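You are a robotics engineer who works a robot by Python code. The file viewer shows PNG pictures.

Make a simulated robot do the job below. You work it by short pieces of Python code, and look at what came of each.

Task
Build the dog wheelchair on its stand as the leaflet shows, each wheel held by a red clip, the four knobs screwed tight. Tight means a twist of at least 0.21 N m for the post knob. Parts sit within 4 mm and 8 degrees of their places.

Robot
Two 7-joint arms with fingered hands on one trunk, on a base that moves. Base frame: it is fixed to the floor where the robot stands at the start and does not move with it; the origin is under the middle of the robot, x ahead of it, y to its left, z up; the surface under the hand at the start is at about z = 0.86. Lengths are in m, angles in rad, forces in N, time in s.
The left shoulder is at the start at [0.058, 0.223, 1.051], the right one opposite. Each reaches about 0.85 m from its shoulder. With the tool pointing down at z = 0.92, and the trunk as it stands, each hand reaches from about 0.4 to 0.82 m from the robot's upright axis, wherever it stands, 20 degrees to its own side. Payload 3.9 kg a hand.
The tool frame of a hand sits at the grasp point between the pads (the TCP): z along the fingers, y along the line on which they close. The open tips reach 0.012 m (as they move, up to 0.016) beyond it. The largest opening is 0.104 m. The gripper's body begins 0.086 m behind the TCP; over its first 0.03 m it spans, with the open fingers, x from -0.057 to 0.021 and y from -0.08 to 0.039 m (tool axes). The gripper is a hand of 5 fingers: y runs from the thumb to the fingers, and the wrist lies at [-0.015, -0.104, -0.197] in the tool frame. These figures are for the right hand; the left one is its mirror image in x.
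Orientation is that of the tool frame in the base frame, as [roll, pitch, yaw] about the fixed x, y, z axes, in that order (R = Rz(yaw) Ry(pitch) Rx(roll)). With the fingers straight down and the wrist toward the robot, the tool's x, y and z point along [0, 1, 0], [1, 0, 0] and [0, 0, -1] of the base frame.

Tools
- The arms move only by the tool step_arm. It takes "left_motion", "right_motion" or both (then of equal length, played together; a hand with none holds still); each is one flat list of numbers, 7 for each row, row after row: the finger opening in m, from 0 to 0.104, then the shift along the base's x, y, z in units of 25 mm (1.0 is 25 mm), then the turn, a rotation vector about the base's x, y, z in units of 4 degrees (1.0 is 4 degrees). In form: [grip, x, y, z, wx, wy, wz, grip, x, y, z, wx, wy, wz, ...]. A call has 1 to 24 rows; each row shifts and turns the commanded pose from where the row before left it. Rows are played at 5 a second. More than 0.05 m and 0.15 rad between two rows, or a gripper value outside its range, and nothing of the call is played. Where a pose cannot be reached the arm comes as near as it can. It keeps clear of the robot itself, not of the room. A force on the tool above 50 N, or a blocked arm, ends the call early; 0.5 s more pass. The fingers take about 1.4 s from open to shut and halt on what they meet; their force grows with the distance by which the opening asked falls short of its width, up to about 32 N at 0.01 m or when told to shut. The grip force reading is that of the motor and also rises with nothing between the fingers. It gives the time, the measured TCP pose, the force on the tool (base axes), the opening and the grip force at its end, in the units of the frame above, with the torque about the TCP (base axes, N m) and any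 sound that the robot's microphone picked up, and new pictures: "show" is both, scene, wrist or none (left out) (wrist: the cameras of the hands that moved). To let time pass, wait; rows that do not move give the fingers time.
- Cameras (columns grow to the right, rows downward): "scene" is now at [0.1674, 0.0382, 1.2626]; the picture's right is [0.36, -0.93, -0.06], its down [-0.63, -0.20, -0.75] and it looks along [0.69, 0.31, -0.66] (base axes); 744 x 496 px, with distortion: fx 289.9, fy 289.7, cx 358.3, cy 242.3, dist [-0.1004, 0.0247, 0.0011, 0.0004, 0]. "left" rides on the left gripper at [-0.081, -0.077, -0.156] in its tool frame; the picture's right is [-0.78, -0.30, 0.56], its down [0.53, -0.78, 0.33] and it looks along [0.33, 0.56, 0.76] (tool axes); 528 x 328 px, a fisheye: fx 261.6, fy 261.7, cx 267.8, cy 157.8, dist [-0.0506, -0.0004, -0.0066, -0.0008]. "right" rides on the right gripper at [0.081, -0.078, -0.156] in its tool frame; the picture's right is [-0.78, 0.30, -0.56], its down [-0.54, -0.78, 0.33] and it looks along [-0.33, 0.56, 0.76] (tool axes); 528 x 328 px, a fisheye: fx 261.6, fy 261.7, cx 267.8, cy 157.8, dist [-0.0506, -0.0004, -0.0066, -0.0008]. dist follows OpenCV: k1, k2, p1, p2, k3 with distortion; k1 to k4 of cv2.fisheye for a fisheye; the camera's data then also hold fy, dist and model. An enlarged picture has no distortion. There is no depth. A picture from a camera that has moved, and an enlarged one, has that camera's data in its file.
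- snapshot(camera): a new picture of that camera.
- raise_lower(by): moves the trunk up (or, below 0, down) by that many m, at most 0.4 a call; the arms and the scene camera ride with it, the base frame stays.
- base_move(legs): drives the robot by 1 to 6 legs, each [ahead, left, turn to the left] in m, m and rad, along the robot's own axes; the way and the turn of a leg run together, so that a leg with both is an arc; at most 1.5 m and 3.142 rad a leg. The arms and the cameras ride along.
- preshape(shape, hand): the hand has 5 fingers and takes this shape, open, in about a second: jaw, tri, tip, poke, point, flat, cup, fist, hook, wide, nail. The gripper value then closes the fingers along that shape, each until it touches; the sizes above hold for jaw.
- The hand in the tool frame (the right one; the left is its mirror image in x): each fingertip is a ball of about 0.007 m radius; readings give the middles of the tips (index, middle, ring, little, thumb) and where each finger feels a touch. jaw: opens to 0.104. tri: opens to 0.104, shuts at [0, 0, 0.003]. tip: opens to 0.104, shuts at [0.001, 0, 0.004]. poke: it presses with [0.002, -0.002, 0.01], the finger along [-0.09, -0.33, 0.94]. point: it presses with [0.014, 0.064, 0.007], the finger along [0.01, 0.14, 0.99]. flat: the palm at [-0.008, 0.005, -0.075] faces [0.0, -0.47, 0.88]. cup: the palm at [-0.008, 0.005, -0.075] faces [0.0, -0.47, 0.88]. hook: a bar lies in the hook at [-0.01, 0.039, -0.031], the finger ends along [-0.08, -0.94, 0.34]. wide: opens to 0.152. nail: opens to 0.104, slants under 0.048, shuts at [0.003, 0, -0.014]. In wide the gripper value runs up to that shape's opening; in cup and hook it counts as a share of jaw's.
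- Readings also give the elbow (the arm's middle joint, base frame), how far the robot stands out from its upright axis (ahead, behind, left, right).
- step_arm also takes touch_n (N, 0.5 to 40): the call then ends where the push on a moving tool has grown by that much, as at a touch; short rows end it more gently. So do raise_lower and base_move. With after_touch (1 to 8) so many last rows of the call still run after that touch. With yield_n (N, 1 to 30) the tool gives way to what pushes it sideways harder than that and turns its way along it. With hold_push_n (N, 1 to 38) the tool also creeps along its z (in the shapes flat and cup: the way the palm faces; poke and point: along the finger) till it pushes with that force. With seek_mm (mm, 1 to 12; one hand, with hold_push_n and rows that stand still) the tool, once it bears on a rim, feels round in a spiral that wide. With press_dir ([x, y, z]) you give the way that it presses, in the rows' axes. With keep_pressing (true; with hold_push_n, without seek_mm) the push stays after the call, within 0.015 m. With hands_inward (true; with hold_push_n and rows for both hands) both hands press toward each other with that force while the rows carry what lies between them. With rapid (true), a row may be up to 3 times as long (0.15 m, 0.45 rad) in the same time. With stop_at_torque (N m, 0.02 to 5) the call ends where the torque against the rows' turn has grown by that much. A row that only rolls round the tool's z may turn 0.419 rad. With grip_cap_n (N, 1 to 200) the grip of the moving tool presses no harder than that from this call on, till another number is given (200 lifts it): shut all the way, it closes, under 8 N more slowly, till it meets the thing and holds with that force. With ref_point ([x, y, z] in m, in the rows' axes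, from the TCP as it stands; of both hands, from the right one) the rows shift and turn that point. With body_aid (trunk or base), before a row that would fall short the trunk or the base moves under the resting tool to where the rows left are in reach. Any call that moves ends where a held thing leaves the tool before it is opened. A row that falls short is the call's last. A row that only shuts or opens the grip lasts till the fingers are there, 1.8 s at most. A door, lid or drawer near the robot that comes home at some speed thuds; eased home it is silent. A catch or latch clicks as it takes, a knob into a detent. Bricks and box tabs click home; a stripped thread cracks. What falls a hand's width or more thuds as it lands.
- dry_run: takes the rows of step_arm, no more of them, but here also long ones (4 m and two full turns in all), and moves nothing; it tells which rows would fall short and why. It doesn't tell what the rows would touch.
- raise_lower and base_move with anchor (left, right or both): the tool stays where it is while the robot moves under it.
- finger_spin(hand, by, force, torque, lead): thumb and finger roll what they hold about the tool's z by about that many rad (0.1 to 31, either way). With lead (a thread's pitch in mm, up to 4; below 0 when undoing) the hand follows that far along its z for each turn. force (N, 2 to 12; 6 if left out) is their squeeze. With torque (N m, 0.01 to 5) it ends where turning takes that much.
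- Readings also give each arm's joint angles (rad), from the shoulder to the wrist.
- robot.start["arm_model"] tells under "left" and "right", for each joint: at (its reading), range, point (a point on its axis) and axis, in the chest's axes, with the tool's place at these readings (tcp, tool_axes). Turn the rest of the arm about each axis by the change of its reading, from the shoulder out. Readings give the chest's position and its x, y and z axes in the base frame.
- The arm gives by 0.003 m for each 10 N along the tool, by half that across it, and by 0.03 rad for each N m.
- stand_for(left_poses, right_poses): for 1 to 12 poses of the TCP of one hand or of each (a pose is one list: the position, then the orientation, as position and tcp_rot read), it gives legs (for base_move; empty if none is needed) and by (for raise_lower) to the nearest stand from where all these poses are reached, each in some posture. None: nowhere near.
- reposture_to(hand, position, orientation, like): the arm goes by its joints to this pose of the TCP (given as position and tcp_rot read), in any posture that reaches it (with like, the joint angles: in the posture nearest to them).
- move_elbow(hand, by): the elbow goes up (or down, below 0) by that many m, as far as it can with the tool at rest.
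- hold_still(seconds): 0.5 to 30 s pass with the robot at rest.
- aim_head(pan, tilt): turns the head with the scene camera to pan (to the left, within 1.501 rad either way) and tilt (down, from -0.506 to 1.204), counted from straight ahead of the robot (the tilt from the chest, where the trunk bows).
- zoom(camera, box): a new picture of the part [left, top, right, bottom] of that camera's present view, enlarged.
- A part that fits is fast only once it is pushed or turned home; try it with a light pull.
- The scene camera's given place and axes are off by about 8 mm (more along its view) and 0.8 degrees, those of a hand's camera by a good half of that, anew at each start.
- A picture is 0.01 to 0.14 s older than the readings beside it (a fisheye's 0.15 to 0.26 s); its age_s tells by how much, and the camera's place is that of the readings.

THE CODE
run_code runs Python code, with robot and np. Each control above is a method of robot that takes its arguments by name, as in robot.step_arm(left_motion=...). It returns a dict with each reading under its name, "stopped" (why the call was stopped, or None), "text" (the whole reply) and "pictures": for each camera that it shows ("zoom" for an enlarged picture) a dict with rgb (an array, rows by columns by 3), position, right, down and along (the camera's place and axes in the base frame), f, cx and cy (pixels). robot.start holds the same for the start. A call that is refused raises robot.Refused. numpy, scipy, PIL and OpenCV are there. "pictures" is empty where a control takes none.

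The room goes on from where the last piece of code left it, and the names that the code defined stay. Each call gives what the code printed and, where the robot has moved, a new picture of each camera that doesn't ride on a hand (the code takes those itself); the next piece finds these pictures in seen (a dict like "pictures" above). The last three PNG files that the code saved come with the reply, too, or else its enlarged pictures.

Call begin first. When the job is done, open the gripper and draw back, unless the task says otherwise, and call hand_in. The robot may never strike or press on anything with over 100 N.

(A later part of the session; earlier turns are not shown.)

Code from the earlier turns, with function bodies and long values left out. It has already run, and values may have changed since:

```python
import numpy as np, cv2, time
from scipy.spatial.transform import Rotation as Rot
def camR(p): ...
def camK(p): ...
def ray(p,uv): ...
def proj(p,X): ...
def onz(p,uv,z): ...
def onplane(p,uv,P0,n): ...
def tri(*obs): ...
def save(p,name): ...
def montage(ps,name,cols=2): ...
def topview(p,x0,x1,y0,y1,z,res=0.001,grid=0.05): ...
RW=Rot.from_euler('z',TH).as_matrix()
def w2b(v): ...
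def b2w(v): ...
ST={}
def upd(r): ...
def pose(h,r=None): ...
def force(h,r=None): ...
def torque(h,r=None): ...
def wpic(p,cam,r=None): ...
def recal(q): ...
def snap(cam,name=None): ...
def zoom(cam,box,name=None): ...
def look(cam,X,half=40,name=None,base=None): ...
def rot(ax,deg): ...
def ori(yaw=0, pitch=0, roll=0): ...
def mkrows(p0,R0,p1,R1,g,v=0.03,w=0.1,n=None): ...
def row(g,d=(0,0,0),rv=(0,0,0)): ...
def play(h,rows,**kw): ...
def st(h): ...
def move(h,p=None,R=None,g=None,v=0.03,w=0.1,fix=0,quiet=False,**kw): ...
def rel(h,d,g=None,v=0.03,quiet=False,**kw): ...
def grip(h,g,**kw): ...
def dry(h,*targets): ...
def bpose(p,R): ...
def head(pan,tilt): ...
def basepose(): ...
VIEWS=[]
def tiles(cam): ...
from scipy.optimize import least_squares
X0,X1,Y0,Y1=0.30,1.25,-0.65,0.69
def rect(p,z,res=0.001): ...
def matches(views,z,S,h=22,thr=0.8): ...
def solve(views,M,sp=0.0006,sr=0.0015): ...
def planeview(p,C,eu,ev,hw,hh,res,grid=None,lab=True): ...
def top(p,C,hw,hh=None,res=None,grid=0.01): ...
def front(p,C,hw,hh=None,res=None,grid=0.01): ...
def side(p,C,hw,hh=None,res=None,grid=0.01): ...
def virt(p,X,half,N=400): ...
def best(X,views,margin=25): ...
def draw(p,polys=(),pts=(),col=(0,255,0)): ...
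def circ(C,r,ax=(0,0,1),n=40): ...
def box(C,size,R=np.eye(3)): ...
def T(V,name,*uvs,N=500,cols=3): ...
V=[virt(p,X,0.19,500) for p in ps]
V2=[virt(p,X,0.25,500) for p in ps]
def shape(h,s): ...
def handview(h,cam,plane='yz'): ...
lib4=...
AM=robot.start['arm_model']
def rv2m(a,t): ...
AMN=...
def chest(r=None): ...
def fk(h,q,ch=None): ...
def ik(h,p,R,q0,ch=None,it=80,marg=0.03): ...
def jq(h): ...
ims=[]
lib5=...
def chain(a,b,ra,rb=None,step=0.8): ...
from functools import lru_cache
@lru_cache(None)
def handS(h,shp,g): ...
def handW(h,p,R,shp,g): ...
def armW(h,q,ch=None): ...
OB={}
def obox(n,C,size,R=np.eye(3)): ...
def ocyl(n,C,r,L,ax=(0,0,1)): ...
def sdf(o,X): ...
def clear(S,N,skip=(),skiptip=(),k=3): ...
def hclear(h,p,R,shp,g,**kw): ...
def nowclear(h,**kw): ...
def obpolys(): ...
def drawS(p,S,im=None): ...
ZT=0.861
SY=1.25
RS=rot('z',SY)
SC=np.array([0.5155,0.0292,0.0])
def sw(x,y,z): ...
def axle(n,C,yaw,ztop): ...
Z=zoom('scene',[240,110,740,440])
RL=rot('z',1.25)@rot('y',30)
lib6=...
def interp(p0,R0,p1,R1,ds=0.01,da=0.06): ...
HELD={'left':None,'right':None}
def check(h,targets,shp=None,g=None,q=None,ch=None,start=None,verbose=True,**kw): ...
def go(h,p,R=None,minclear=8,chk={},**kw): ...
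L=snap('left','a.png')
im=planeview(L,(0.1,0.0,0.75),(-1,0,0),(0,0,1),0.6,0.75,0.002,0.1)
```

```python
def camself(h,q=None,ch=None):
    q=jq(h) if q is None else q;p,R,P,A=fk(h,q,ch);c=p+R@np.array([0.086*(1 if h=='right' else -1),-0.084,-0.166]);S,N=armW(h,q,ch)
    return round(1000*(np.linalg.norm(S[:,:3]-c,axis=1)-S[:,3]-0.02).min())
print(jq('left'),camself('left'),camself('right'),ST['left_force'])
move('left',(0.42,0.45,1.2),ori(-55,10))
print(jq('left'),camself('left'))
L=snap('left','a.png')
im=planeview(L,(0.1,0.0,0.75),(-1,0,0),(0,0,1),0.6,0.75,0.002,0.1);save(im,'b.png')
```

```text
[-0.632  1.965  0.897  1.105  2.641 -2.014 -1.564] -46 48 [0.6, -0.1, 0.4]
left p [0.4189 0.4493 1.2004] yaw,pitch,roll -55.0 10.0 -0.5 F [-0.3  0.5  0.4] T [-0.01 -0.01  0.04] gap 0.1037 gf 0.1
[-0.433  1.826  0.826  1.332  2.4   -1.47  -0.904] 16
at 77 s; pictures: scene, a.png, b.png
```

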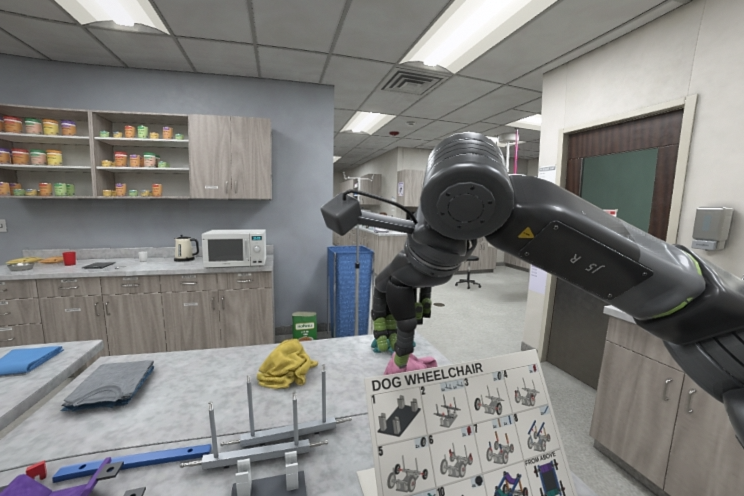

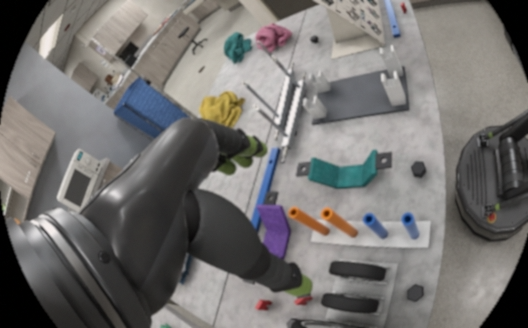

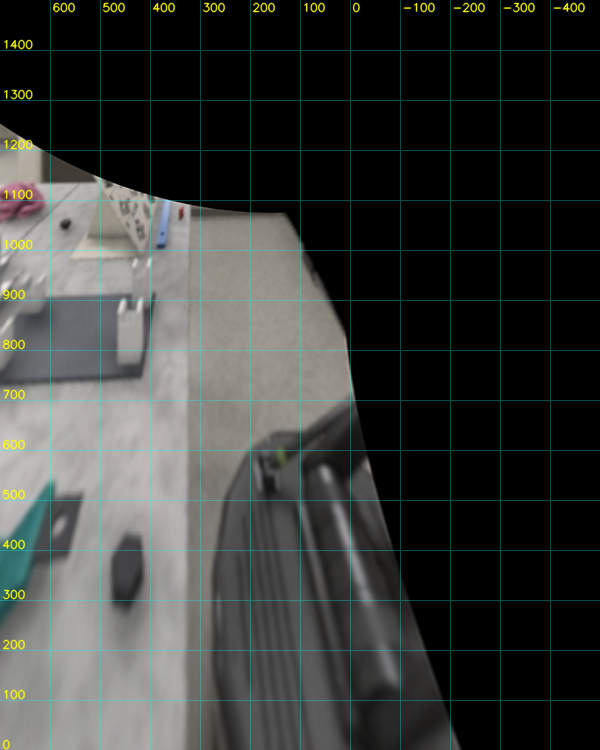

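```python
B=VIEWS[0]['base'];print('legs',onz(B,[(523,440),(254,358)],0.0),'table corner',onz(B,(130,250),0.86))
lib6=lib6.replace("a=[];b=[];c=[];okall=True","a=[];b=[];c=[];okall=True;cs=999").replace("q,ok=ik(h,p,R,q,ch);okall&=ok","q,ok=ik(h,p,R,q,ch);okall&=ok;cs=min(cs,camself(h,q,ch))").replace("'q',q.round(2))","'cam',cs,'q',q.round(2))").replace("worst=min(worst,min(a)[0]","worst=min(worst,cs+18,min(a)[0]")
exec(lib6)
def chestat(bx,by,hd=0,z=None):
    t,R=chest();(x0,y0),h0=basepose();Rz=rot('z',hd-np.degrees(h0));t=Rz@(t-[x0,y0,0])+[bx,by,0]
    if z: t[2]=z
    return t,Rz@R
def postures(h,p,R,ch=None,n=40,seed=0,show=6):
    rs=np.random.RandomState(seed);rg=AMN[h]['rg'];out=[]
    for i in range(n):
        q,ok=ik(h,np.array(p),R,rs.uniform(rg[:,0],rg[:,1]),ch,marg=0.08)
        if ok:
            S,N=armW(h,q,ch);c=clear(S,N,k=1)[0];P=fk(h,q,ch)[2];out.append((c,camself(h,q,ch),P[3].round(2),q.round(2)))
    out.sort(key=lambda t:-min(t[0][0],t[1]+40))
    for o in out[:show]: print('  ',*o)
    return out
print(chest())
KD=np.array([0.705,-0.283,0.876])
for yaw in(-70,-90):
    print(yaw,hclear('left',KD,ori(yaw),'tri',0.055))
    for b in[(0.12,-0.22,0),(0.12,-0.15,-20)]:
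        print(b);postures('left',KD,ori(yaw),chestat(*b),show=4)
```

```text
legs [[ 0.3655 -0.583   0.    ]
 [ 0.3413  0.6405  0.    ]] table corner [0.3032 0.6849 0.86  ]
(array([-0.0199,  0.0016,  1.1812]), array([[ 0.9994,  0.0014,  0.0342],
       [-0.0014,  1.    ,  0.0012],
       [-0.0342, -0.0012,  0.9994]]))
-70 [(4, 'table', 'tipF'), (17, 'leaf', 'cam'), (23, 'leafgusset', 'cam')]
(0.12, -0.22, 0)
   (23, 'leaf', 'fore') 44 [0.45 0.01 1.07] [ 1.24  0.09 -1.18  0.92  1.39 -1.05 -0.56]
   (22, 'leaf', 'fore') 42 [0.44 0.   1.06] [ 1.18  0.06 -1.05  0.92  1.27 -1.11 -0.58]
   (20, 'leaf', 'fore') 41 [ 0.44 -0.01  1.04] [ 1.13  0.03 -0.91  0.92  1.16 -1.17 -0.6 ]
   (17, 'leaf', 'fore') 38 [ 0.43 -0.02  1.03] [ 1.08 -0.02 -0.77  0.92  1.03 -1.24 -0.64]
(0.12, -0.15, -20)
   (45, 'leaf', 'fore') 48 [0.51 0.07 1.04] [ 1.1   0.42 -1.03  1.26  1.17 -1.07 -0.22]
   (45, 'leaf', 'fore') 48 [0.51 0.07 1.05] [ 1.13  0.43 -1.08  1.26  1.2  -1.05 -0.21]
   (36, 'leaf', 'fore') 48 [0.54 0.06 1.19] [ 1.67  0.43 -2.06  1.26  1.92 -0.52 -0.2 ]
   (35, 'pillarNL', 'upper') 48 [0.5  0.05 1.02] [ 1.01  0.35 -0.83  1.26  1.04 -1.18 -0.28]
-90 [(4, 'table', 'tipF'), (38, 'leaf', 'cam'), (39, 'A2postR', 'wrist')]
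(0.12, -0.22, 0)
   (23, 'leaf', 'fore') 20 [ 0.46 -0.03  1.1 ] [ 1.32 -0.05 -1.2   0.55  1.67 -1.21 -1.13]
   (22, 'leaf', 'fore') 16 [ 0.45 -0.04  1.08] [ 1.27 -0.07 -1.01  0.56  1.48 -1.26 -1.13]
   (19, 'leaf', 'fore') 13 [ 0.45 -0.04  1.08] [ 1.24 -0.1  -0.86  0.56  1.34 -1.3  -1.14]
   (18, 'leaf', 'fore') 28 [ 0.46 -0.03  1.14] [ 1.52 -0.05 -1.92  0.56 -0.69  1.02  1.9 ]
(0.12, -0.15, -20)
   (49, 'A2postR', 'fore') 45 [0.54 0.03 1.2 ] [ 1.71  0.33 -2.22  1.05 -0.51  0.66  2.08]
   (49, 'A2postR', 'fore') 45 [0.54 0.02 1.21] [ 1.75  0.3  -2.32  1.05  2.78 -0.64 -1.14]
   (49, 'A2postR', 'fore') 45 [0.54 0.03 1.21] [ 1.73  0.32 -2.26  1.05 -0.45  0.65  2.05]
   (49, 'A2postR', 'fore') 45 [0.54 0.03 1.2 ] [ 1.71  0.33 -2.22  1.05 -0.52  0.66  2.09]
at 77 s; pictures: none, as the robot has not moved
```

```python
def base_to(x,y,hd=0,**kw):
    (x0,y0),h0=basepose();d=rot('z',-np.degrees(h0))@np.array([x-x0,y-y0,0]);dh=np.radians(hd)-h0
    legs=[]
    if abs(dh)>0.01 and kw.pop('turnfirst',False):
        legs.append([0,0,float(dh)]);d=rot('z',-hd)@np.array([x-x0,y-y0,0]);dh=0
    kw.pop('turnfirst',None)
    if np.linalg.norm(d)>0.003: legs.append([float(d[0]),float(d[1]),0])
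    if abs(dh)>0.01: legs.append([0,0,float(dh)])
    if not legs: return
    r=upd(robot.base_move(legs=legs,**kw));b=basepose();print('base',b[0],round(np.degrees(b[1]),1),r['stopped']);return r
def trunk(by,**kw):
    r=upd(robot.raise_lower(by=by,**kw));print('trunk',chest()[0],ST['trunk travel left (down, up)'],r['stopped'])
go('right',(0.33,-0.36,1.25),ori(0))
go('left',(0.5,0.2,1.24),ori(-50))
shape('left','tri');grip('left',0.058)
base_to(0.11,-0.15,-20)
st('left');st('right');print(jq('left'))
S=head(0.2,0.6)
```

```text
right p [ 0.3311 -0.3599  1.2478] yaw,pitch,roll 0.1 0.1 0.2 F [-0.9  0.6  0. ] T [ 0.02 -0.01  0.02] gap 0.0228 gf 0.1
left p [0.4992 0.1979 1.2399] yaw,pitch,roll -50.0 0.1 0.1 F [ 0.1  0.4 -0.1] T [-0.04  0.01  0.03] gap 0.1037 gf 0.0
left p [0.5008 0.2    1.2402] yaw,pitch,roll -50.1 0.0 0.1 F [ 0.   0.1 -0.5] T [-0.04  0.    0.03] gap 0.0575 gf 0.0
base [ 0.1121 -0.149 ] -19.7 None
left p [ 0.6491 -0.1302  1.2398] yaw,pitch,roll -69.6 -0.0 0.1 F [ 0.4 -0.2 -0.8] T [0.02 0.04 0.  ] gap 0.0575 gf 0.0
right p [ 0.3021 -0.6032  1.2474] yaw,pitch,roll -19.2 -0.3 0.2 F [-0.   0.2  0.3] T [-0.05  0.02  0.01] gap 0.0228 gf 0.1
[-0.628  2.396  0.988  1.44   2.381 -1.14  -0.342]
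at 90 s; pictures: scene
```

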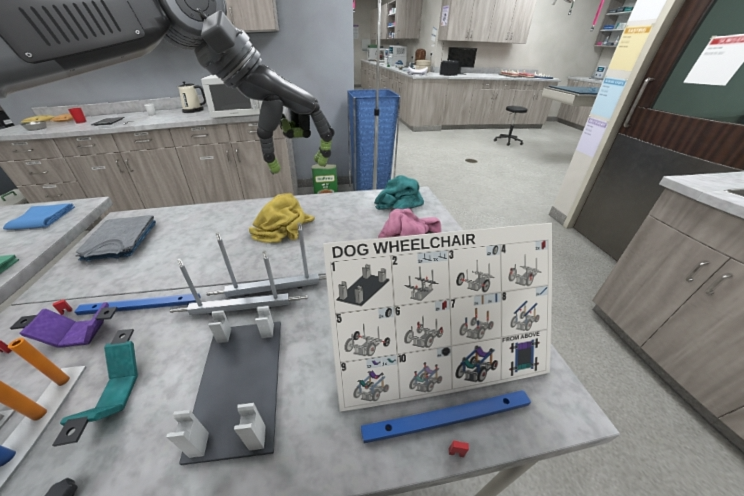

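```python
R=ori(-80)
tg=[(np.array([0.705,-0.27,1.2]),R),(np.array([0.71,-0.283,1.0]),R),(KD,R)]
check('left',tg);print(dry('left',*tg))
o=postures('left',tg[0][0],R,n=60,show=12)
```

```text
to [ 0.705 -0.27   1.2  ] ik False hand (114, 'leaf', 'tipT') arm (216, 'pillarNL', 'upper')  cam 45 q [-1.12  2.54  1.5   1.27  2.07 -1.1  -0.37]
 to [ 0.71  -0.283  1.   ] ik False hand (25, 'leaf', 'cam') arm (73, 'leaf', 'fore')  cam 47 q [-1.12  2.54  0.97  1.49  2.27 -0.55 -0.52]
 to [ 0.705 -0.283  0.876] ik False hand (-8, 'leaf', 'cam') arm (40, 'leaf', 'fore')  cam 48 q [-1.12  2.54  0.71  1.64  2.42 -0.23 -0.69]
left hand would fall short: row 1, 2, 3 (row 1: joint 2 at its end (1 is at the shoulder); short by 0.064 m and 0.087 rad; another posture of the arm reaches the last pose; with body_aid the robot looks for a place from which the rows are in reach)
left fingertips at the last pose, as now bent (base frame): [[0.762, -0.122, 0.872], [0.778, -0.114, 0.872], [0.774, -0.068, 0.931], [0.784, -0.062, 0.938], [0.739, -0.052, 0.873]]
   (223, 'leaf', 'fore') 41 [0.5  0.05 1.32] [ 2.08  0.36 -1.81  0.9  -0.86  1.24  2.6 ]
   (182, 'leaf', 'elbow') 41 [0.52 0.04 1.26] [ 1.84  0.35 -1.2   0.9   1.75 -1.47 -0.43]
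   (203, 'leaf', 'elbow') 41 [0.51 0.05 1.29] [ 1.94  0.37 -1.46  0.9  -1.17  1.36  2.68]
   (225, 'leaf', 'fore') 41 [0.5  0.05 1.32] [ 2.1   0.36 -1.85  0.9   2.32 -1.23 -0.55]
   (158, 'leaf', 'elbow') 39 [0.53 0.02 1.23] [ 1.74  0.3  -0.95  0.9   1.54 -1.58 -0.42]
   (152, 'leaf', 'elbow') 39 [0.53 0.02 1.23] [ 1.72  0.28 -0.89  0.9   1.48 -1.61 -0.42]
   (231, 'pillarNL', 'upper') 38 [0.47 0.03 1.37] [ 2.27  0.27 -2.29  0.9   2.78 -1.12 -0.73]
   (115, 'leaf', 'elbow') 33 [ 0.52 -0.02  1.2 ] [ 1.62  0.16 -0.53  0.9  -2.    1.77  2.68]
   (108, 'leaf', 'elbow') 32 [ 0.52 -0.03  1.2 ] [ 1.6   0.14 -0.45  0.9   1.07 -1.8  -0.48]
   (90, 'leaf', 'elbow') 28 [ 0.52 -0.05  1.19] [ 1.57  0.06 -0.27  0.9  -2.26  1.87  2.61]
   (86, 'leaf', 'elbow') 27 [ 0.51 -0.05  1.19] [ 1.57  0.04 -0.22  0.9   0.82 -1.89 -0.55]
   (79, 'leaf', 'elbow') 25 [ 0.51 -0.06  1.18] [ 1.56 -0.01 -0.13  0.9   0.72 -1.93 -0.59]
at 90 s; pictures: scene
```

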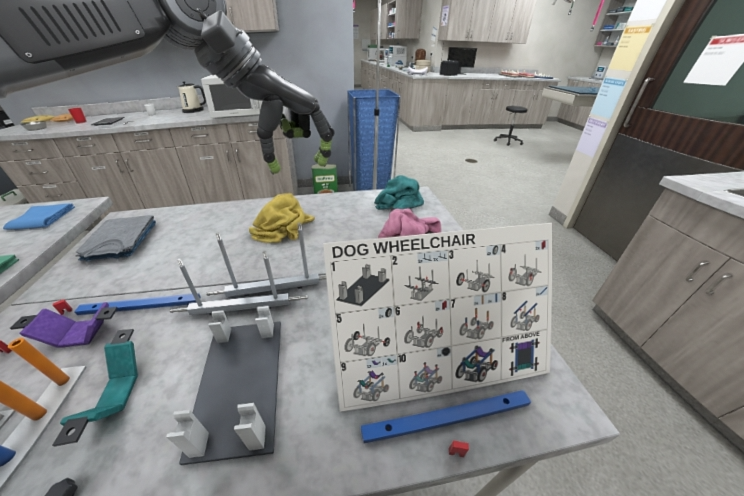

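```python
def repos(h,p,R,like):
    q,ok=ik(h,np.array(p,float),R,like);assert ok
    P,E=bpose(p,R);r=upd(robot.reposture_to(hand=h,position=P,orientation=E,like=[float(v) for v in q]));print(r['stopped'],jq(h));st(h);return r
go('left',(0.62,-0.05,1.3),ori(-65))
repos('left',(0.63,-0.1,1.3),ori(-65),[2.1,0.4,-1.85,1.1,2.3,-1.3,-0.5])
check('left',tg);print(dry('left',*tg))
```

```text
left p [ 0.6204 -0.0493  1.3023] yaw,pitch,roll -65.0 0.1 -0.1 F [0.3 0.6 0.5] T [-0.01  0.02 -0.01] gap 0.0575 gf 0.1
Traceback (most recent call last):
  File "code25", line 6, in <module>
    repos('left',(0.63,-0.1,1.3),ori(-65),[2.1,0.4,-1.85,1.1,2.3,-1.3,-0.5])
    ~~~~~^^^^^^^^^^^^^^^^^^^^^^^^^^^^^^^^^^^^^^^^^^^^^^^^^^^^^^^^^^^^^^^^^^^
  File "code25", line 4, in repos
    P,E=bpose(p,R);r=upd(robot.reposture_to(hand=h,position=P,orientation=E,like=[float(v) for v in q]));print(r['stopped'],jq(h));st(h);return r
                         ~~~~~~~~~~~~~~~~~~^^^^^^^^^^^^^^^^^^^^^^^^^^^^^^^^^^^^^^^^^^^^^^^^^^^^^^^^^^^^
Refused: it found no way there; nothing moved
at 92 s; pictures: scene
```

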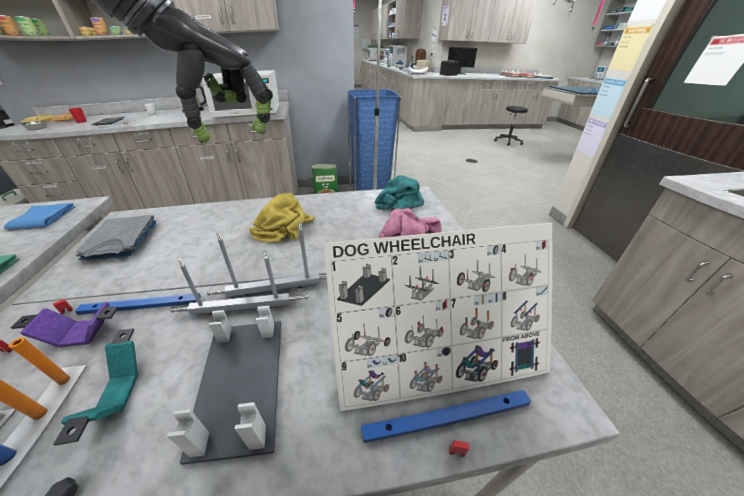

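```python
def rb(x,y,z):
    (x0,y0),h0=basepose();return rot('z',np.degrees(h0))@np.array([x,y,z])+[x0,y0,0]
def rbo(yaw=0,pitch=0,roll=0): return rot('z',np.degrees(basepose()[1]))@ori(yaw,pitch,roll)
go('left',rb(0.38,0.45,1.22),rbo(-10));print(jq('left'))
o=postures('left',*pose('left'),n=80,show=0)
for c in sorted(o,key=lambda c:c[3][1]): print(c[1:])
```

```text
left p [0.6203 0.1476 1.219 ] yaw,pitch,roll -29.8 -0.2 0.4 F [-0.9  0.6 -0.9] T [-0.03  0.02  0.  ] gap 0.0575 gf 0.1
[-0.019  1.738  0.686  1.728  1.798 -1.511  0.11 ]
(-21, array([ 0.4 , -0.06,  1.41]), array([ 2.4 , -0.17,  1.64,  1.72,  1.42,  1.61,  1.46]))
(-36, array([ 0.44, -0.07,  1.37]), array([ 2.22, -0.17,  1.45,  1.72,  1.57,  1.79,  1.44]))
(-37, array([ 0.44, -0.07,  1.37]), array([ 2.22, -0.17,  1.44,  1.72,  1.58,  1.8 ,  1.44]))
(-38, array([ 0.44, -0.07,  1.36]), array([ 2.19, -0.17,  1.41,  1.72,  1.6 ,  1.83,  1.44]))
(-39, array([ 0.45, -0.07,  1.36]), array([ 2.18, -0.16,  1.4 ,  1.72,  1.61,  1.84,  1.44]))
(-40, array([ 0.45, -0.07,  1.35]), array([ 2.15, -0.16,  1.37,  1.72,  1.63,  1.88,  1.44]))
(-40, array([ 0.45, -0.07,  1.35]), array([ 2.15, -0.16,  1.36,  1.72, -1.51, -1.88, -1.7 ]))
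(-41, array([ 0.46, -0.07,  1.34]), array([ 2.11, -0.15,  1.33,  1.72,  1.67,  1.92,  1.45]))
(-41, array([ 0.46, -0.07,  1.34]), array([ 2.12, -0.15,  1.33,  1.72, -1.48, -1.91, -1.69]))
(-41, array([ 0.46, -0.07,  1.34]), array([ 2.11, -0.15,  1.33,  1.72,  1.67,  1.92,  1.45]))
(-41, array([ 0.46, -0.07,  1.35]), array([ 2.12, -0.15,  1.34,  1.72, -1.49, -1.9 , -1.7 ]))
(-42, array([ 0.46, -0.07,  1.34]), array([ 2.1 , -0.15,  1.31,  1.72, -1.47, -1.93, -1.69]))
(-42, array([ 0.46, -0.07,  1.34]), array([ 2.11, -0.15,  1.32,  1.72, -1.47, -1.92, -1.69]))
(-42, array([ 0.46, -0.07,  1.34]), array([ 2.1 , -0.15,  1.31,  1.72, -1.47, -1.93, -1.69]))
(-42, array([ 0.46, -0.07,  1.34]), array([ 2.11, -0.15,  1.32,  1.72,  1.67,  1.92,  1.45]))
(-42, array([ 0.46, -0.07,  1.34]), array([ 2.1 , -0.15,  1.32,  1.72,  1.67,  1.92,  1.45]))
(-42, array([ 0.46, -0.07,  1.34]), array([ 2.11, -0.15,  1.32,  1.72, -1.47, -1.92, -1.69]))
(-42, array([ 0.46, -0.07,  1.34]), array([ 2.11, -0.15,  1.32,  1.72,  1.67,  1.92,  1.45]))
(19, array([0.31, 0.03, 1.49]), array([ 2.87, -0.01,  2.16,  1.72,  0.95,  1.11,  1.66]))
(21, array([0.31, 0.03, 1.49]), array([ 2.88, -0.  ,  2.18,  1.72,  0.93,  1.1 ,  1.67]))
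(21, array([0.31, 0.03, 1.49]), array([ 2.88, -0.  ,  2.18,  1.72, -2.22, -1.1 , -1.47]))
(48, array([0.4 , 0.31, 1.16]), array([ 1.25,  1.27, -0.25,  1.72,  1.47, -1.93,  0.13]))
(48, array([0.4 , 0.31, 1.16]), array([ 1.26,  1.27, -0.25,  1.72,  1.47, -1.92,  0.13]))
(48, array([0.4 , 0.31, 1.17]), array([ 1.28,  1.29, -0.3 ,  1.72,  1.49, -1.9 ,  0.13]))
(48, array([0.34, 0.34, 1.23]), array([ 2.81,  1.44, -2.1 ,  1.72,  1.74, -1.58,  0.12]))
(48, array([0.34, 0.34, 1.23]), array([ 2.84,  1.44, -2.13,  1.72,  1.75, -1.57,  0.11]))
(48, array([0.35, 0.34, 1.21]), array([ 2.21,  1.46, -1.43,  1.72,  1.68, -1.65,  0.13]))
(48, array([0.35, 0.34, 1.22]), array([-0.83,  1.68,  1.6 ,  1.72,  1.69, -1.64,  0.12]))
(48, array([0.35, 0.34, 1.22]), array([-0.84,  1.68,  1.6 ,  1.72,  1.69, -1.64,  0.12]))
(48, array([0.34, 0.34, 1.22]), array([-0.61,  1.68,  1.36,  1.72,  1.71, -1.61,  0.12]))
(48, array([0.35, 0.34, 1.21]), array([-1.07,  1.69,  1.86,  1.72,  1.67, -1.67,  0.13]))
(48, array([0.34, 0.34, 1.23]), array([-0.39,  1.69,  1.11,  1.72,  1.74, -1.58,  0.12]))
(48, array([0.34, 0.34, 1.23]), array([-0.31,  1.7 ,  1.02,  1.72,  1.75, -1.57,  0.11]))
(48, array([0.33, 0.35, 1.24]), array([-0.09,  1.72,  0.76,  1.72,  1.78, -1.53,  0.11]))
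(48, array([0.33, 0.35, 1.25]), array([ 0.  ,  1.74,  0.66,  1.72,  1.8 , -1.51,  0.1 ]))
(48, array([0.3 , 0.34, 1.29]), array([ 0.29,  1.9 ,  0.21,  1.72,  1.95, -1.33,  0.05]))
(48, array([0.29, 0.34, 1.29]), array([ 0.3 ,  1.91,  0.2 ,  1.72,  1.96, -1.32,  0.04]))
(48, array([0.29, 0.34, 1.3 ]), array([ 0.31,  1.93,  0.16,  1.72,  1.99, -1.29,  0.03]))
(48, array([0.27, 0.33, 1.35]), array([ 0.34,  2.11, -0.03,  1.72,  2.17, -1.13, -0.07]))
(48, array([0.25, 0.31, 1.37]), array([ 0.33,  2.21, -0.11,  1.72,  2.29, -1.04, -0.14]))
(48, array([0.25, 0.31, 1.37]), array([ 0.33,  2.21, -0.12,  1.72,  2.29, -1.04, -0.15]))
(48, array([0.25, 0.31, 1.38]), array([ 0.32,  2.24, -0.14,  1.72,  2.33, -1.02, -0.17]))
(48, array([0.25, 0.3 , 1.39]), array([ 0.31,  2.29, -0.18,  1.72, -0.74,  0.98,  2.92]))
(48, array([0.25, 0.3 , 1.39]), array([ 0.31,  2.3 , -0.18,  1.72, -0.73,  0.97,  2.92]))
(48, array([0.25, 0.3 , 1.39]), array([ 0.31,  2.3 , -0.19,  1.72, -0.72,  0.97,  2.91]))
(48, array([0.25, 0.29, 1.4 ]), array([ 0.3 ,  2.32, -0.2 ,  1.72, -0.7 ,  0.96,  2.89]))
(48, array([0.25, 0.29, 1.4 ]), array([ 0.3 ,  2.32, -0.2 ,  1.72, -0.7 ,  0.96,  2.9 ]))
(48, array([0.24, 0.28, 1.41]), array([ 0.28,  2.39, -0.25,  1.72, -0.59,  0.91,  2.82]))
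(48, array([0.24, 0.25, 1.43]), array([ 0.24,  2.48, -0.32,  1.72, -0.43,  0.86,  2.7 ]))
(48, array([0.24, 0.25, 1.43]), array([ 0.24,  2.49, -0.32,  1.72,  2.71, -0.86, -0.45]))
(48, array([0.24, 0.25, 1.43]), array([ 0.24,  2.49, -0.32,  1.72,  2.71, -0.86, -0.44]))
at 94 s; pictures: scene
```

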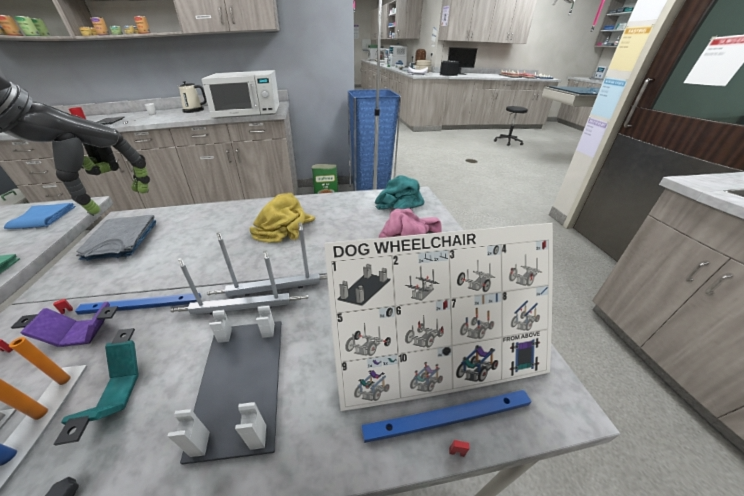

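```python
repos('left',*pose('left'),[2.21,1.46,-1.43,1.72,1.68,-1.65,0.13])
check('left',tg);print(dry('left',*tg))
```

```text
None [ 1.597  1.459 -0.815  1.763  1.627 -1.674  0.141]
left p [0.6211 0.1472 1.2217] yaw,pitch,roll -29.7 0.1 0.3 F [ 0.2 -1.   0.9] T [0.01 0.01 0.01] gap 0.0575 gf 0.0
 to [ 0.705 -0.27   1.2  ] ik True hand (108, 'leaf', 'tipT') arm (169, 'leaf', 'elbow')  cam 40 q [ 1.71  0.31 -1.    0.92  1.56 -1.53 -0.43]
 to [ 0.71  -0.283  1.   ] ik True hand (25, 'leaf', 'cam') arm (60, 'leaf', 'fore')  cam 40 q [ 1.35  0.39 -1.07  1.1   1.46 -1.23 -0.46]
 to [ 0.705 -0.283  0.876] ik True hand (-8, 'leaf', 'cam') arm (40, 'leaf', 'fore')  cam 43 q [ 1.16  0.37 -1.11  1.04  1.41 -1.03 -0.57]
every row is in reach
left fingertips at the last pose, as now bent (base frame): [[0.761, -0.121, 0.869], [0.778, -0.113, 0.869], [0.774, -0.068, 0.928], [0.783, -0.062, 0.935], [0.738, -0.051, 0.87]]
at 99 s; pictures: scene
```

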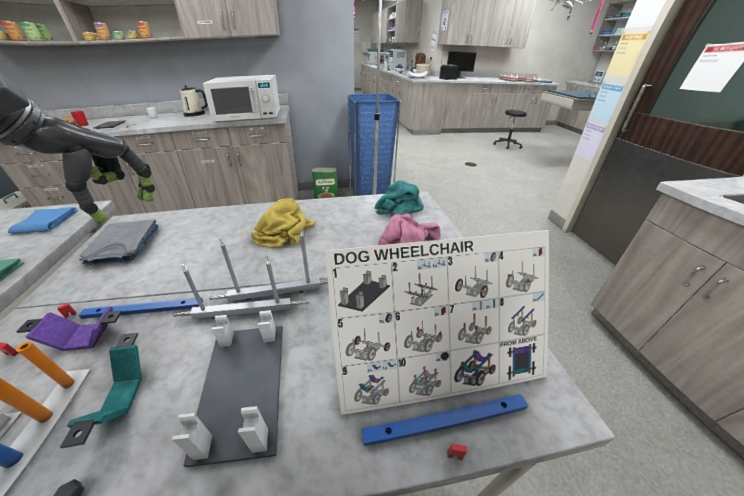

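```python
R=ori(-85)
go('left',(0.745,-0.27,1.2),R)
check('left',[(np.array([0.745,-0.283,1.0]),R),(np.array([0.74,-0.283,0.93]),R),(np.array([0.705,-0.283,0.905]),R),(KD,R)])
go('left',(0.745,-0.283,1.0),R)
print(nowclear('left'))
L=snap('left','a.png');Z=look('left',KD,30,base=L);montage([Z,top(Z,(0.705,-0.283,0.884),0.04,grid=0.005)],'b.png')
```

```text
left p [ 0.7441 -0.2701  1.1978] yaw,pitch,roll -85.0 -0.4 0.2 F [-0.5  0.4  0.8] T [-0.    0.03  0.02] gap 0.0575 gf 0.0
 to [ 0.745 -0.283  1.   ] ik True hand (51, 'leaf', 'cam') arm (67, 'leaf', 'fore')  cam 21 q [ 1.41  0.28 -1.01  0.81  1.5  -1.3  -0.74]
 to [ 0.74  -0.283  0.93 ] ik True hand (32, 'leaf', 'cam') arm (53, 'leaf', 'fore')  cam 31 q [ 1.29  0.29 -1.02  0.82  1.49 -1.2  -0.78]
 to [ 0.705 -0.283  0.905] ik True hand (18, 'leaf', 'cam') arm (46, 'leaf', 'fore')  cam 35 q [ 1.2   0.37 -1.05  1.05  1.44 -1.15 -0.65]
 to [ 0.705 -0.283  0.876] ik True hand (4, 'table', 'tipF') arm (48, 'leaf', 'fore')  cam 40 q [ 1.16  0.35 -1.05  1.01  1.43 -1.1  -0.69]
left p [ 0.7472 -0.2819  1.0004] yaw,pitch,roll -85.0 0.0 0.0 F [-0.2  0.9  0.1] T [ 0.02 -0.01  0.03] gap 0.0575 gf 0.0
([(53, 'leaf', 'cam'), (102, 'A2postR', 'flange'), (128, 'table', 'tipF')], [(68, 'leaf', 'fore'), (109, 'A2postR', 'fore'), (113, 'A1postR', 'elbow')])
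at 106 s; pictures: scene, a.png, b.png
```

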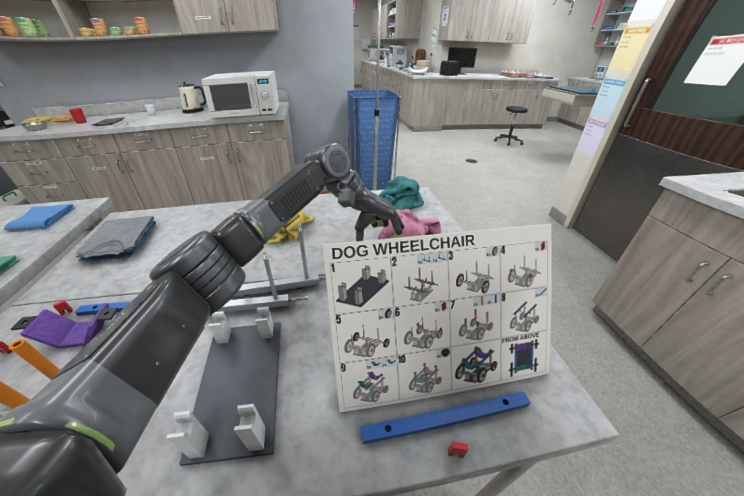

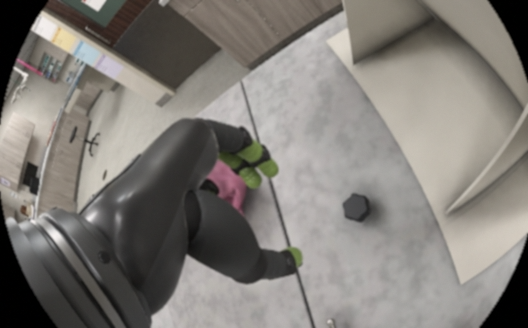

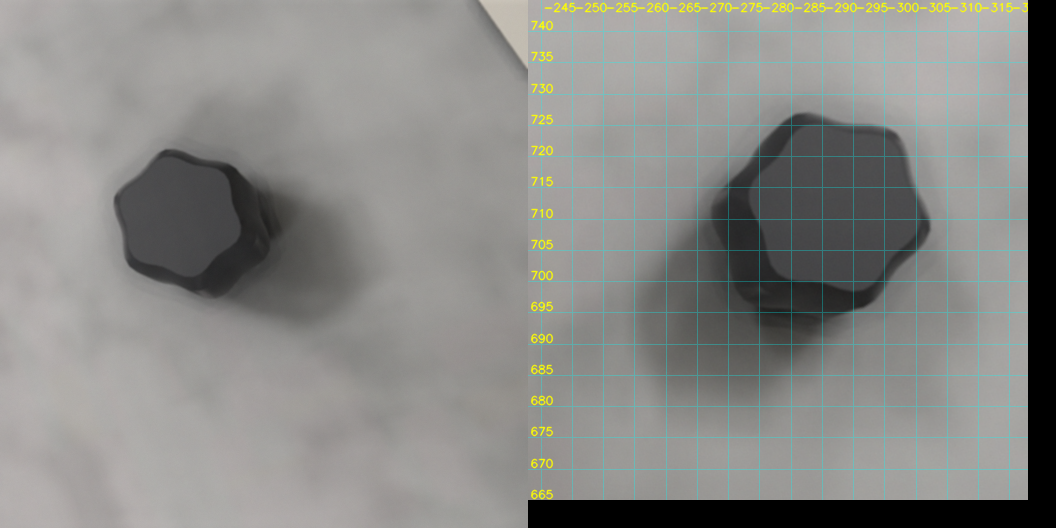

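```python
lib7=r'''
REF=[]
def mkref(views):
    REF.clear()
    for v in views:
        for p in v['z']:
            b,m=rect(p,ZT);REF.append((b,cv2.erode(m,np.ones((51,51),np.uint8),borderValue=0)))
def tablematch(pics,S=15,h=22,thr=0.8,per=12):
    A=[];B=[];K=[]
    for k,p in enumerate(pics):
        b,m=rect(p,ZT);f0=cv2.erode(m,np.ones((51,51),np.uint8),borderValue=0)
        for rb_,rf in REF:
            rr,cc=np.nonzero((f0&rf)[::25,::25]);rr*=25;cc*=25
            idx=np.random.permutation(len(rr))[:per]
            for r,c in zip(rr[idx],cc[idx]):
                if r-h-S<0 or c-h-S<0 or r+h+S>=b.shape[0] or c+h+S>=b.shape[1]: continue
                C=cv2.matchTemplate(rb_[r-h-S:r+h+S+1,c-h-S:c+h+S+1],b[r-h:r+h+1,c-h:c+h+1],cv2.TM_CCOEFF_NORMED);_,mx,_,(j,i)=cv2.minMaxLoc(C)
                if mx<thr or i in(0,2*S) or j in(0,2*S): continue
                di=0.5*(C[i-1,j]-C[i+1,j])/(C[i-1,j]-2*mx+C[i+1,j]);dj=0.5*(C[i,j-1]-C[i,j+1])/(C[i,j-1]-2*mx+C[i,j+1])
                A.append([X1-r*0.001,Y1-c*0.001]);B.append([X1-(r+i-S+di)*0.001,Y1-(c+j-S+dj)*0.001]);K.append(k)
    return np.array(A),np.array(B),np.array(K)
def fitrigid(A,B):
    c=A.mean(0)
    def f(x): return ((A-c)@rot('z',np.degrees(x[2]))[:2,:2].T+c+x[:2]-B).ravel()
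    s=least_squares(f,np.r_[np.median(B-A,0),0],loss='soft_l1',f_scale=0.0005)
    print('n',len(A),'centre',c.round(3),'ref-now mm',(s.x[:2]*1000).round(1),'deg %.2f'%np.degrees(s.x[2]),'res',round(np.median(np.abs(s.fun))*1000,2))
    return c,s.x
'''
open('lib7.py','w').write(lib7);exec(lib7)
mkref(VIEWS)
ps=[zoom('scene',b) for b in ([20,200,260,360],[100,330,340,490])]
A,B,K=tablematch(ps);fitrigid(A,B)
ps=[zoom('left',b) for b in ([270,60,430,220],[290,160,450,320])]
A,B,K=tablematch(ps);print(len(A))
if len(A): fitrigid(A,B)
```

```text
n 221 centre [0.738 0.183] ref-now mm [-0.9  0.8] deg 0.02 res 0.5
107
n 107 centre [ 0.71  -0.221] ref-now mm [-3.4 -0.4] deg -0.01 res 0.3
at 106 s; pictures: 211_zoom.png, 212_zoom.png, 213_zoom.png
```

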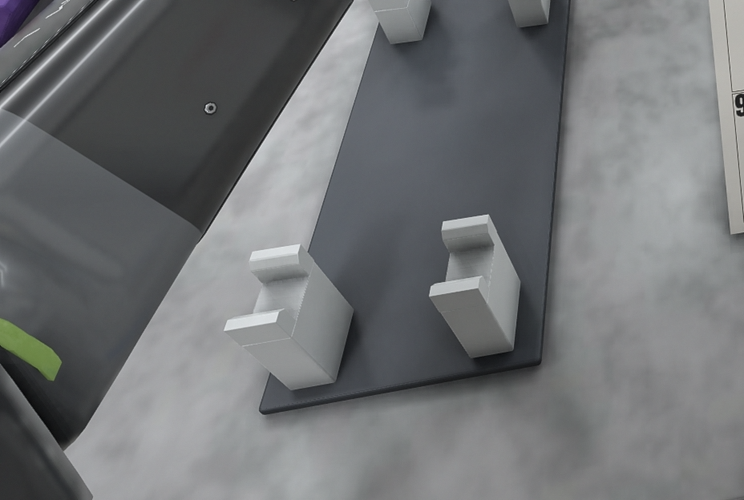

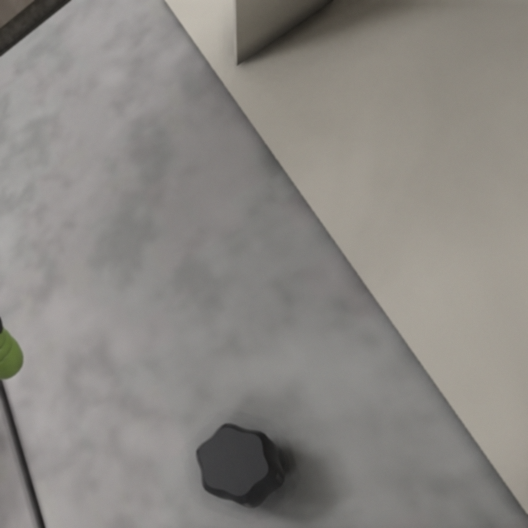

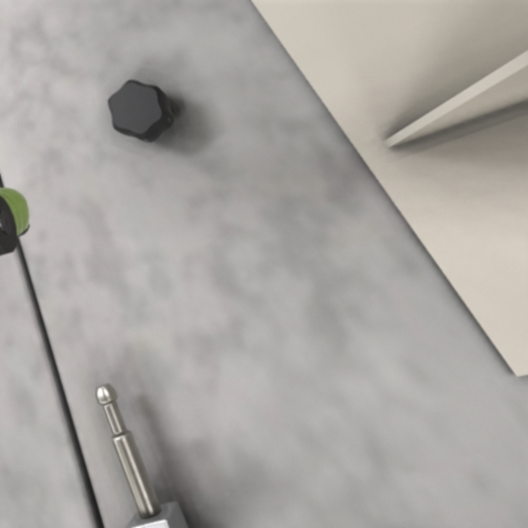

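```python
def tipsW(h):
    p,R=pose(h);return np.array(ST[h+'_fingertips'])@R.T+p
def drawtips(p,h,im=None): return drawS(p,np.c_[tipsW(h),np.full(5,0.007)],im)
Z0=Z
go('left',(0.742,-0.284,0.93),R)
go('left',(0.712,-0.285,0.912),R)
print(nowclear('left'))
L=snap('left');Z=look('left',(0.711,-0.285,0.895),60,base=L);montage([drawtips(Z,'left'),top(Z,(0.705,-0.283,0.884),0.04,grid=0.005)],'b.png')
```

```text
left p [ 0.7405 -0.2835  0.9302] yaw,pitch,roll -85.0 0.0 0.0 F [0.1 0.1 0.4] T [-0.01 -0.03  0.03] gap 0.0575 gf 0.0
left p [ 0.7119 -0.2861  0.9107] yaw,pitch,roll -85.0 -0.1 0.1 F [0.4 0.5 0.3] T [ 0.03 -0.04  0.02] gap 0.0575 gf 0.1
([(20, 'leaf', 'cam'), (39, 'table', 'tipF'), (57, 'A2postR', 'wrist')], [(46, 'leaf', 'fore'), (63, 'A2postR', 'fore'), (69, 'A1postR', 'fore')])
at 108 s; pictures: scene, b.png
```

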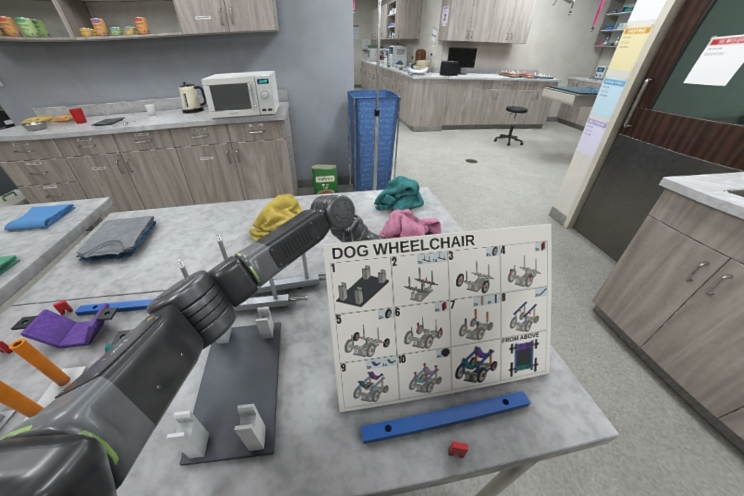

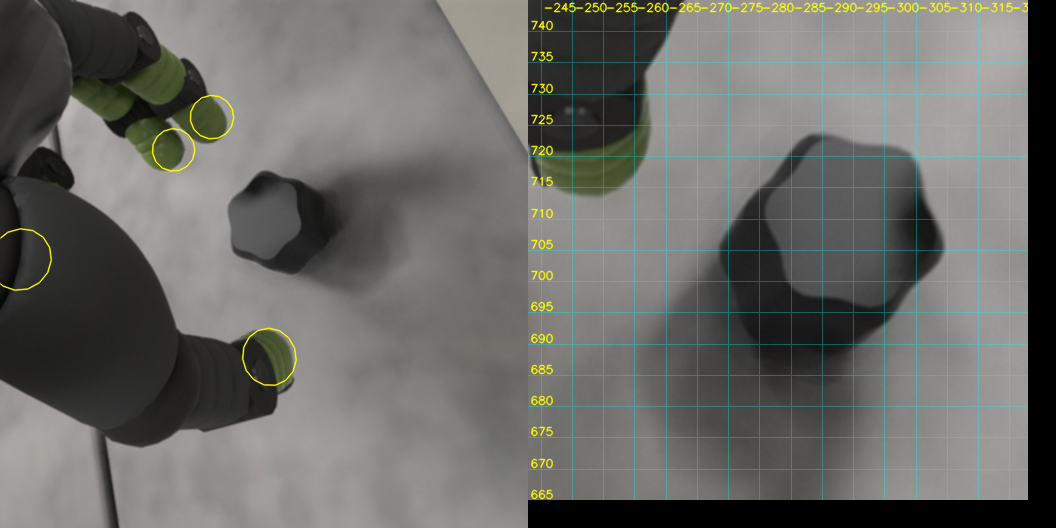

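```python
def settle(t=0.5): return upd(robot.hold_still(seconds=t))
settle();st('left')
L=snap('left');Z=look('left',(0.711,-0.285,0.895),60,base=L);montage([drawtips(Z,'left'),top(Z,(0.705,-0.283,0.884),0.04,grid=0.005)],'b.png')
ps=[zoom('left',b) for b in ([270,60,430,220],[290,160,450,320])]
A,B,K=tablematch(ps);print(len(A))
if len(A): fitrigid(A,B)
p,R_=pose('left');print(R_.T@(L['pos0']-p),R_.T@L['R0'])
```

```text
left p [ 0.7114 -0.2858  0.9108] yaw,pitch,roll -85.0 0.0 0.0 F [ 0.4 -0.2  0.1] T [0.   0.04 0.  ] gap 0.0575 gf 0.0
41
n 41 centre [ 0.699 -0.209] ref-now mm [-1.4  1. ] deg -0.09 res 0.32
[-0.0797 -0.0779 -0.1568] [[-0.776   0.5349  0.3342]
 [-0.2967 -0.7772  0.5549]
 [ 0.5565  0.3315  0.7618]]
at 108 s; pictures: scene, b.png
```

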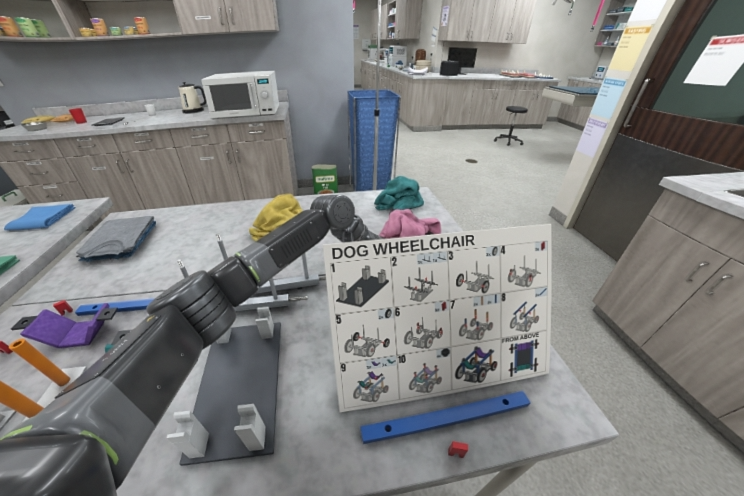

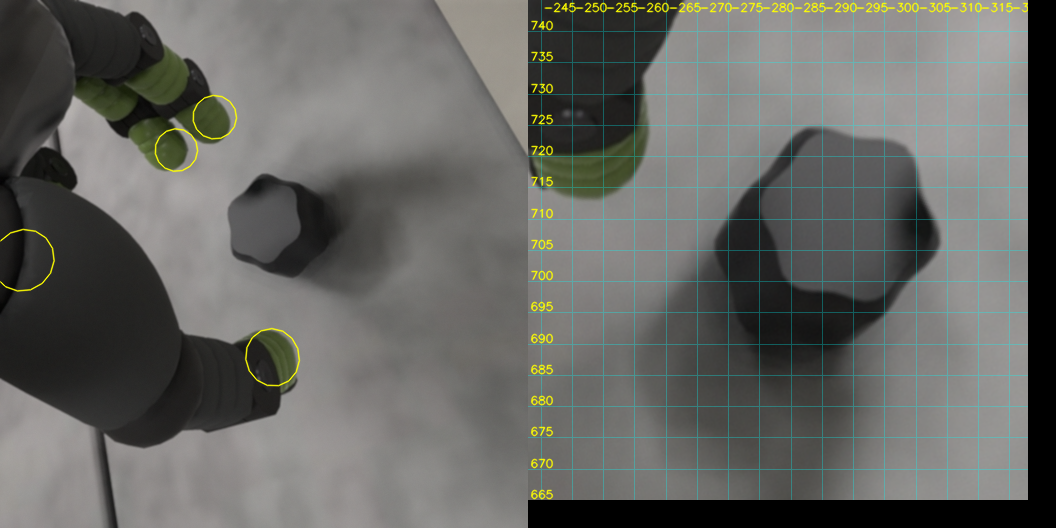

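```python
for v in VIEWS:
    if v['cam']!='scene':
        h=v['cam'];p,R_=pose(h,v['state']);b=v['base'];print(h,(R_.T@(b['pos0']-p)*1000).round(1),np.degrees(Rot.from_matrix(R_.T@b['R0']).as_rotvec()).round(2), ((b['pos0']-v['z'][0]['pos0'])*1000).round(1))
for i in range(3):
    settle();p,R_=pose('left');b=snap('left');print(p,(R_.T@(b['pos0']-p)*1000).round(1),np.degrees(Rot.from_matrix(R_.T@b['R0']).as_rotvec()).round(2))
```

```text
left [ -80.9  -75.8 -153.9] [ -38.52  -38.61 -143.61] [0. 0. 0.]
right [  80.3  -78.5 -155.4] [-38.48  38.7  143.49] [0. 0. 0.]
right [  82.2  -77.1 -156. ] [-38.48  38.38 143.52] [0. 0. 0.]
right [  80.7  -77.4 -155.6] [-38.57  38.64 143.82] [0. 0. 0.]
right [  82.5  -77.3 -156.3] [-38.54  38.4  143.66] [0. 0. 0.]
left [ -82.5  -77.8 -156.2] [ -38.45  -38.56 -143.62] [0. 0. 0.]
left [ -80.   -77.6 -154.2] [ -38.42  -38.55 -143.86] [0. 0. 0.]
left [ -80.2  -76.2 -154.2] [ -38.66  -38.33 -143.51] [0. 0. 0.]
left [ -81.6  -77.9 -156.1] [ -38.69  -38.44 -143.77] [0. 0. 0.]
[ 0.7115 -0.2859  0.9108] [ -79.7  -78.  -156.8] [ -38.59  -38.4  -143.63]
[ 0.7115 -0.286   0.9109] [ -79.7  -78.  -156.7] [ -38.59  -38.41 -143.62]
[ 0.7115 -0.286   0.9109] [ -79.7  -78.  -156.7] [ -38.59  -38.41 -143.61]
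at 110 s; pictures: scene
```

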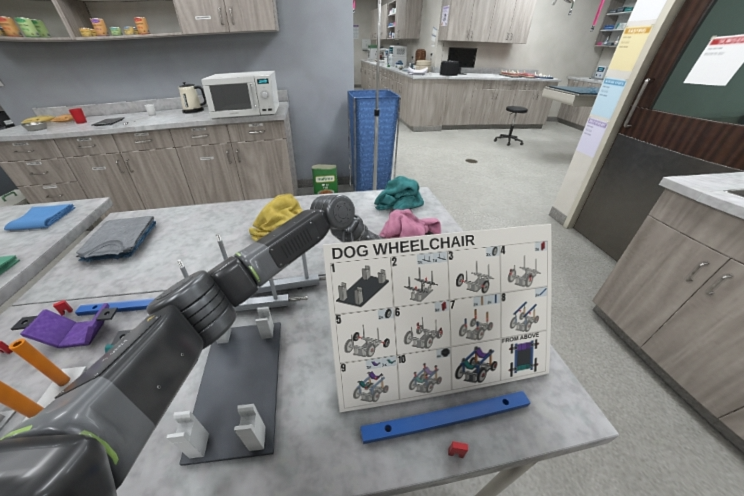

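```python
MOUNT={'left':(np.array([-0.081,-0.0775,-0.156]),Rot.from_rotvec(np.radians([-38.55,-38.5,-143.65])).as_matrix()),'right':(np.array([0.081,-0.0775,-0.156]),Rot.from_rotvec(np.radians([-38.55,38.5,143.65])).as_matrix())}
def campose(pic):
    t,Rm=MOUNT[pic['cam']];R=pic['R0']@Rm.T;return pic['pos0']-R@t,R
for d in [(0,0,0.002),(0.002,0,0),(0,0,-0.002),(-0.002,0,0),(0,0.002,0),(0,-0.002,0)]:
    rel('left',d,quiet=True);settle();b=snap('left');p,R_=campose(b)
    print(d,(pose('left')[0]*1000).round(1),(p*1000).round(1),np.degrees(Rot.from_matrix(R_@ori(-85).T).as_rotvec()).round(2),np.degrees(Rot.from_matrix(pose('left')[1]@ori(-85).T).as_rotvec()).round(2),(fk('left',jq('left'))[0]*1000).round(1))
```

```text
(0, 0, 0.002) [ 712.8 -286.2  914.1] [ 712.1 -286.1  914.3] [-0.1  -0.06  0.03] [-0.03 -0.    0.04] [ 711.3 -286.5  915.1]
(0.002, 0, 0) [ 713.8 -286.   913.9] [ 713.6 -285.3  913.6] [ 0.04 -0.17 -0.03] [-0.03 -0.    0.04] [ 713.3 -286.6  914.6]
(0, 0, -0.002) [ 713.9 -287.   910.6] [ 712.9 -286.4  910.8] [0.03 0.02 0.04] [-0.03 -0.    0.04] [ 712.1 -288.8  911.5]
(-0.002, 0, 0) [ 711.4 -284.9  911.2] [ 713.6 -285.9  910.9] [ 0.06 -0.11  0.02] [-0.03 -0.    0.04] [ 711.  -287.7  910.1]
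(0, 0.002, 0) [ 712.7 -284.2  912.4] [ 711.4 -284.9  909.6] [ 0.03 -0.03  0.08] [-0.03 -0.    0.04] [ 711.8 -284.9  910.2]
(0, -0.002, 0) [ 712.9 -285.8  911.7] [ 712.5 -284.9  910.3] [ 0.04 -0.   -0.04] [-0.03 -0.    0.04] [ 710.7 -286.9  910.3]
at 116 s; pictures: scene
```

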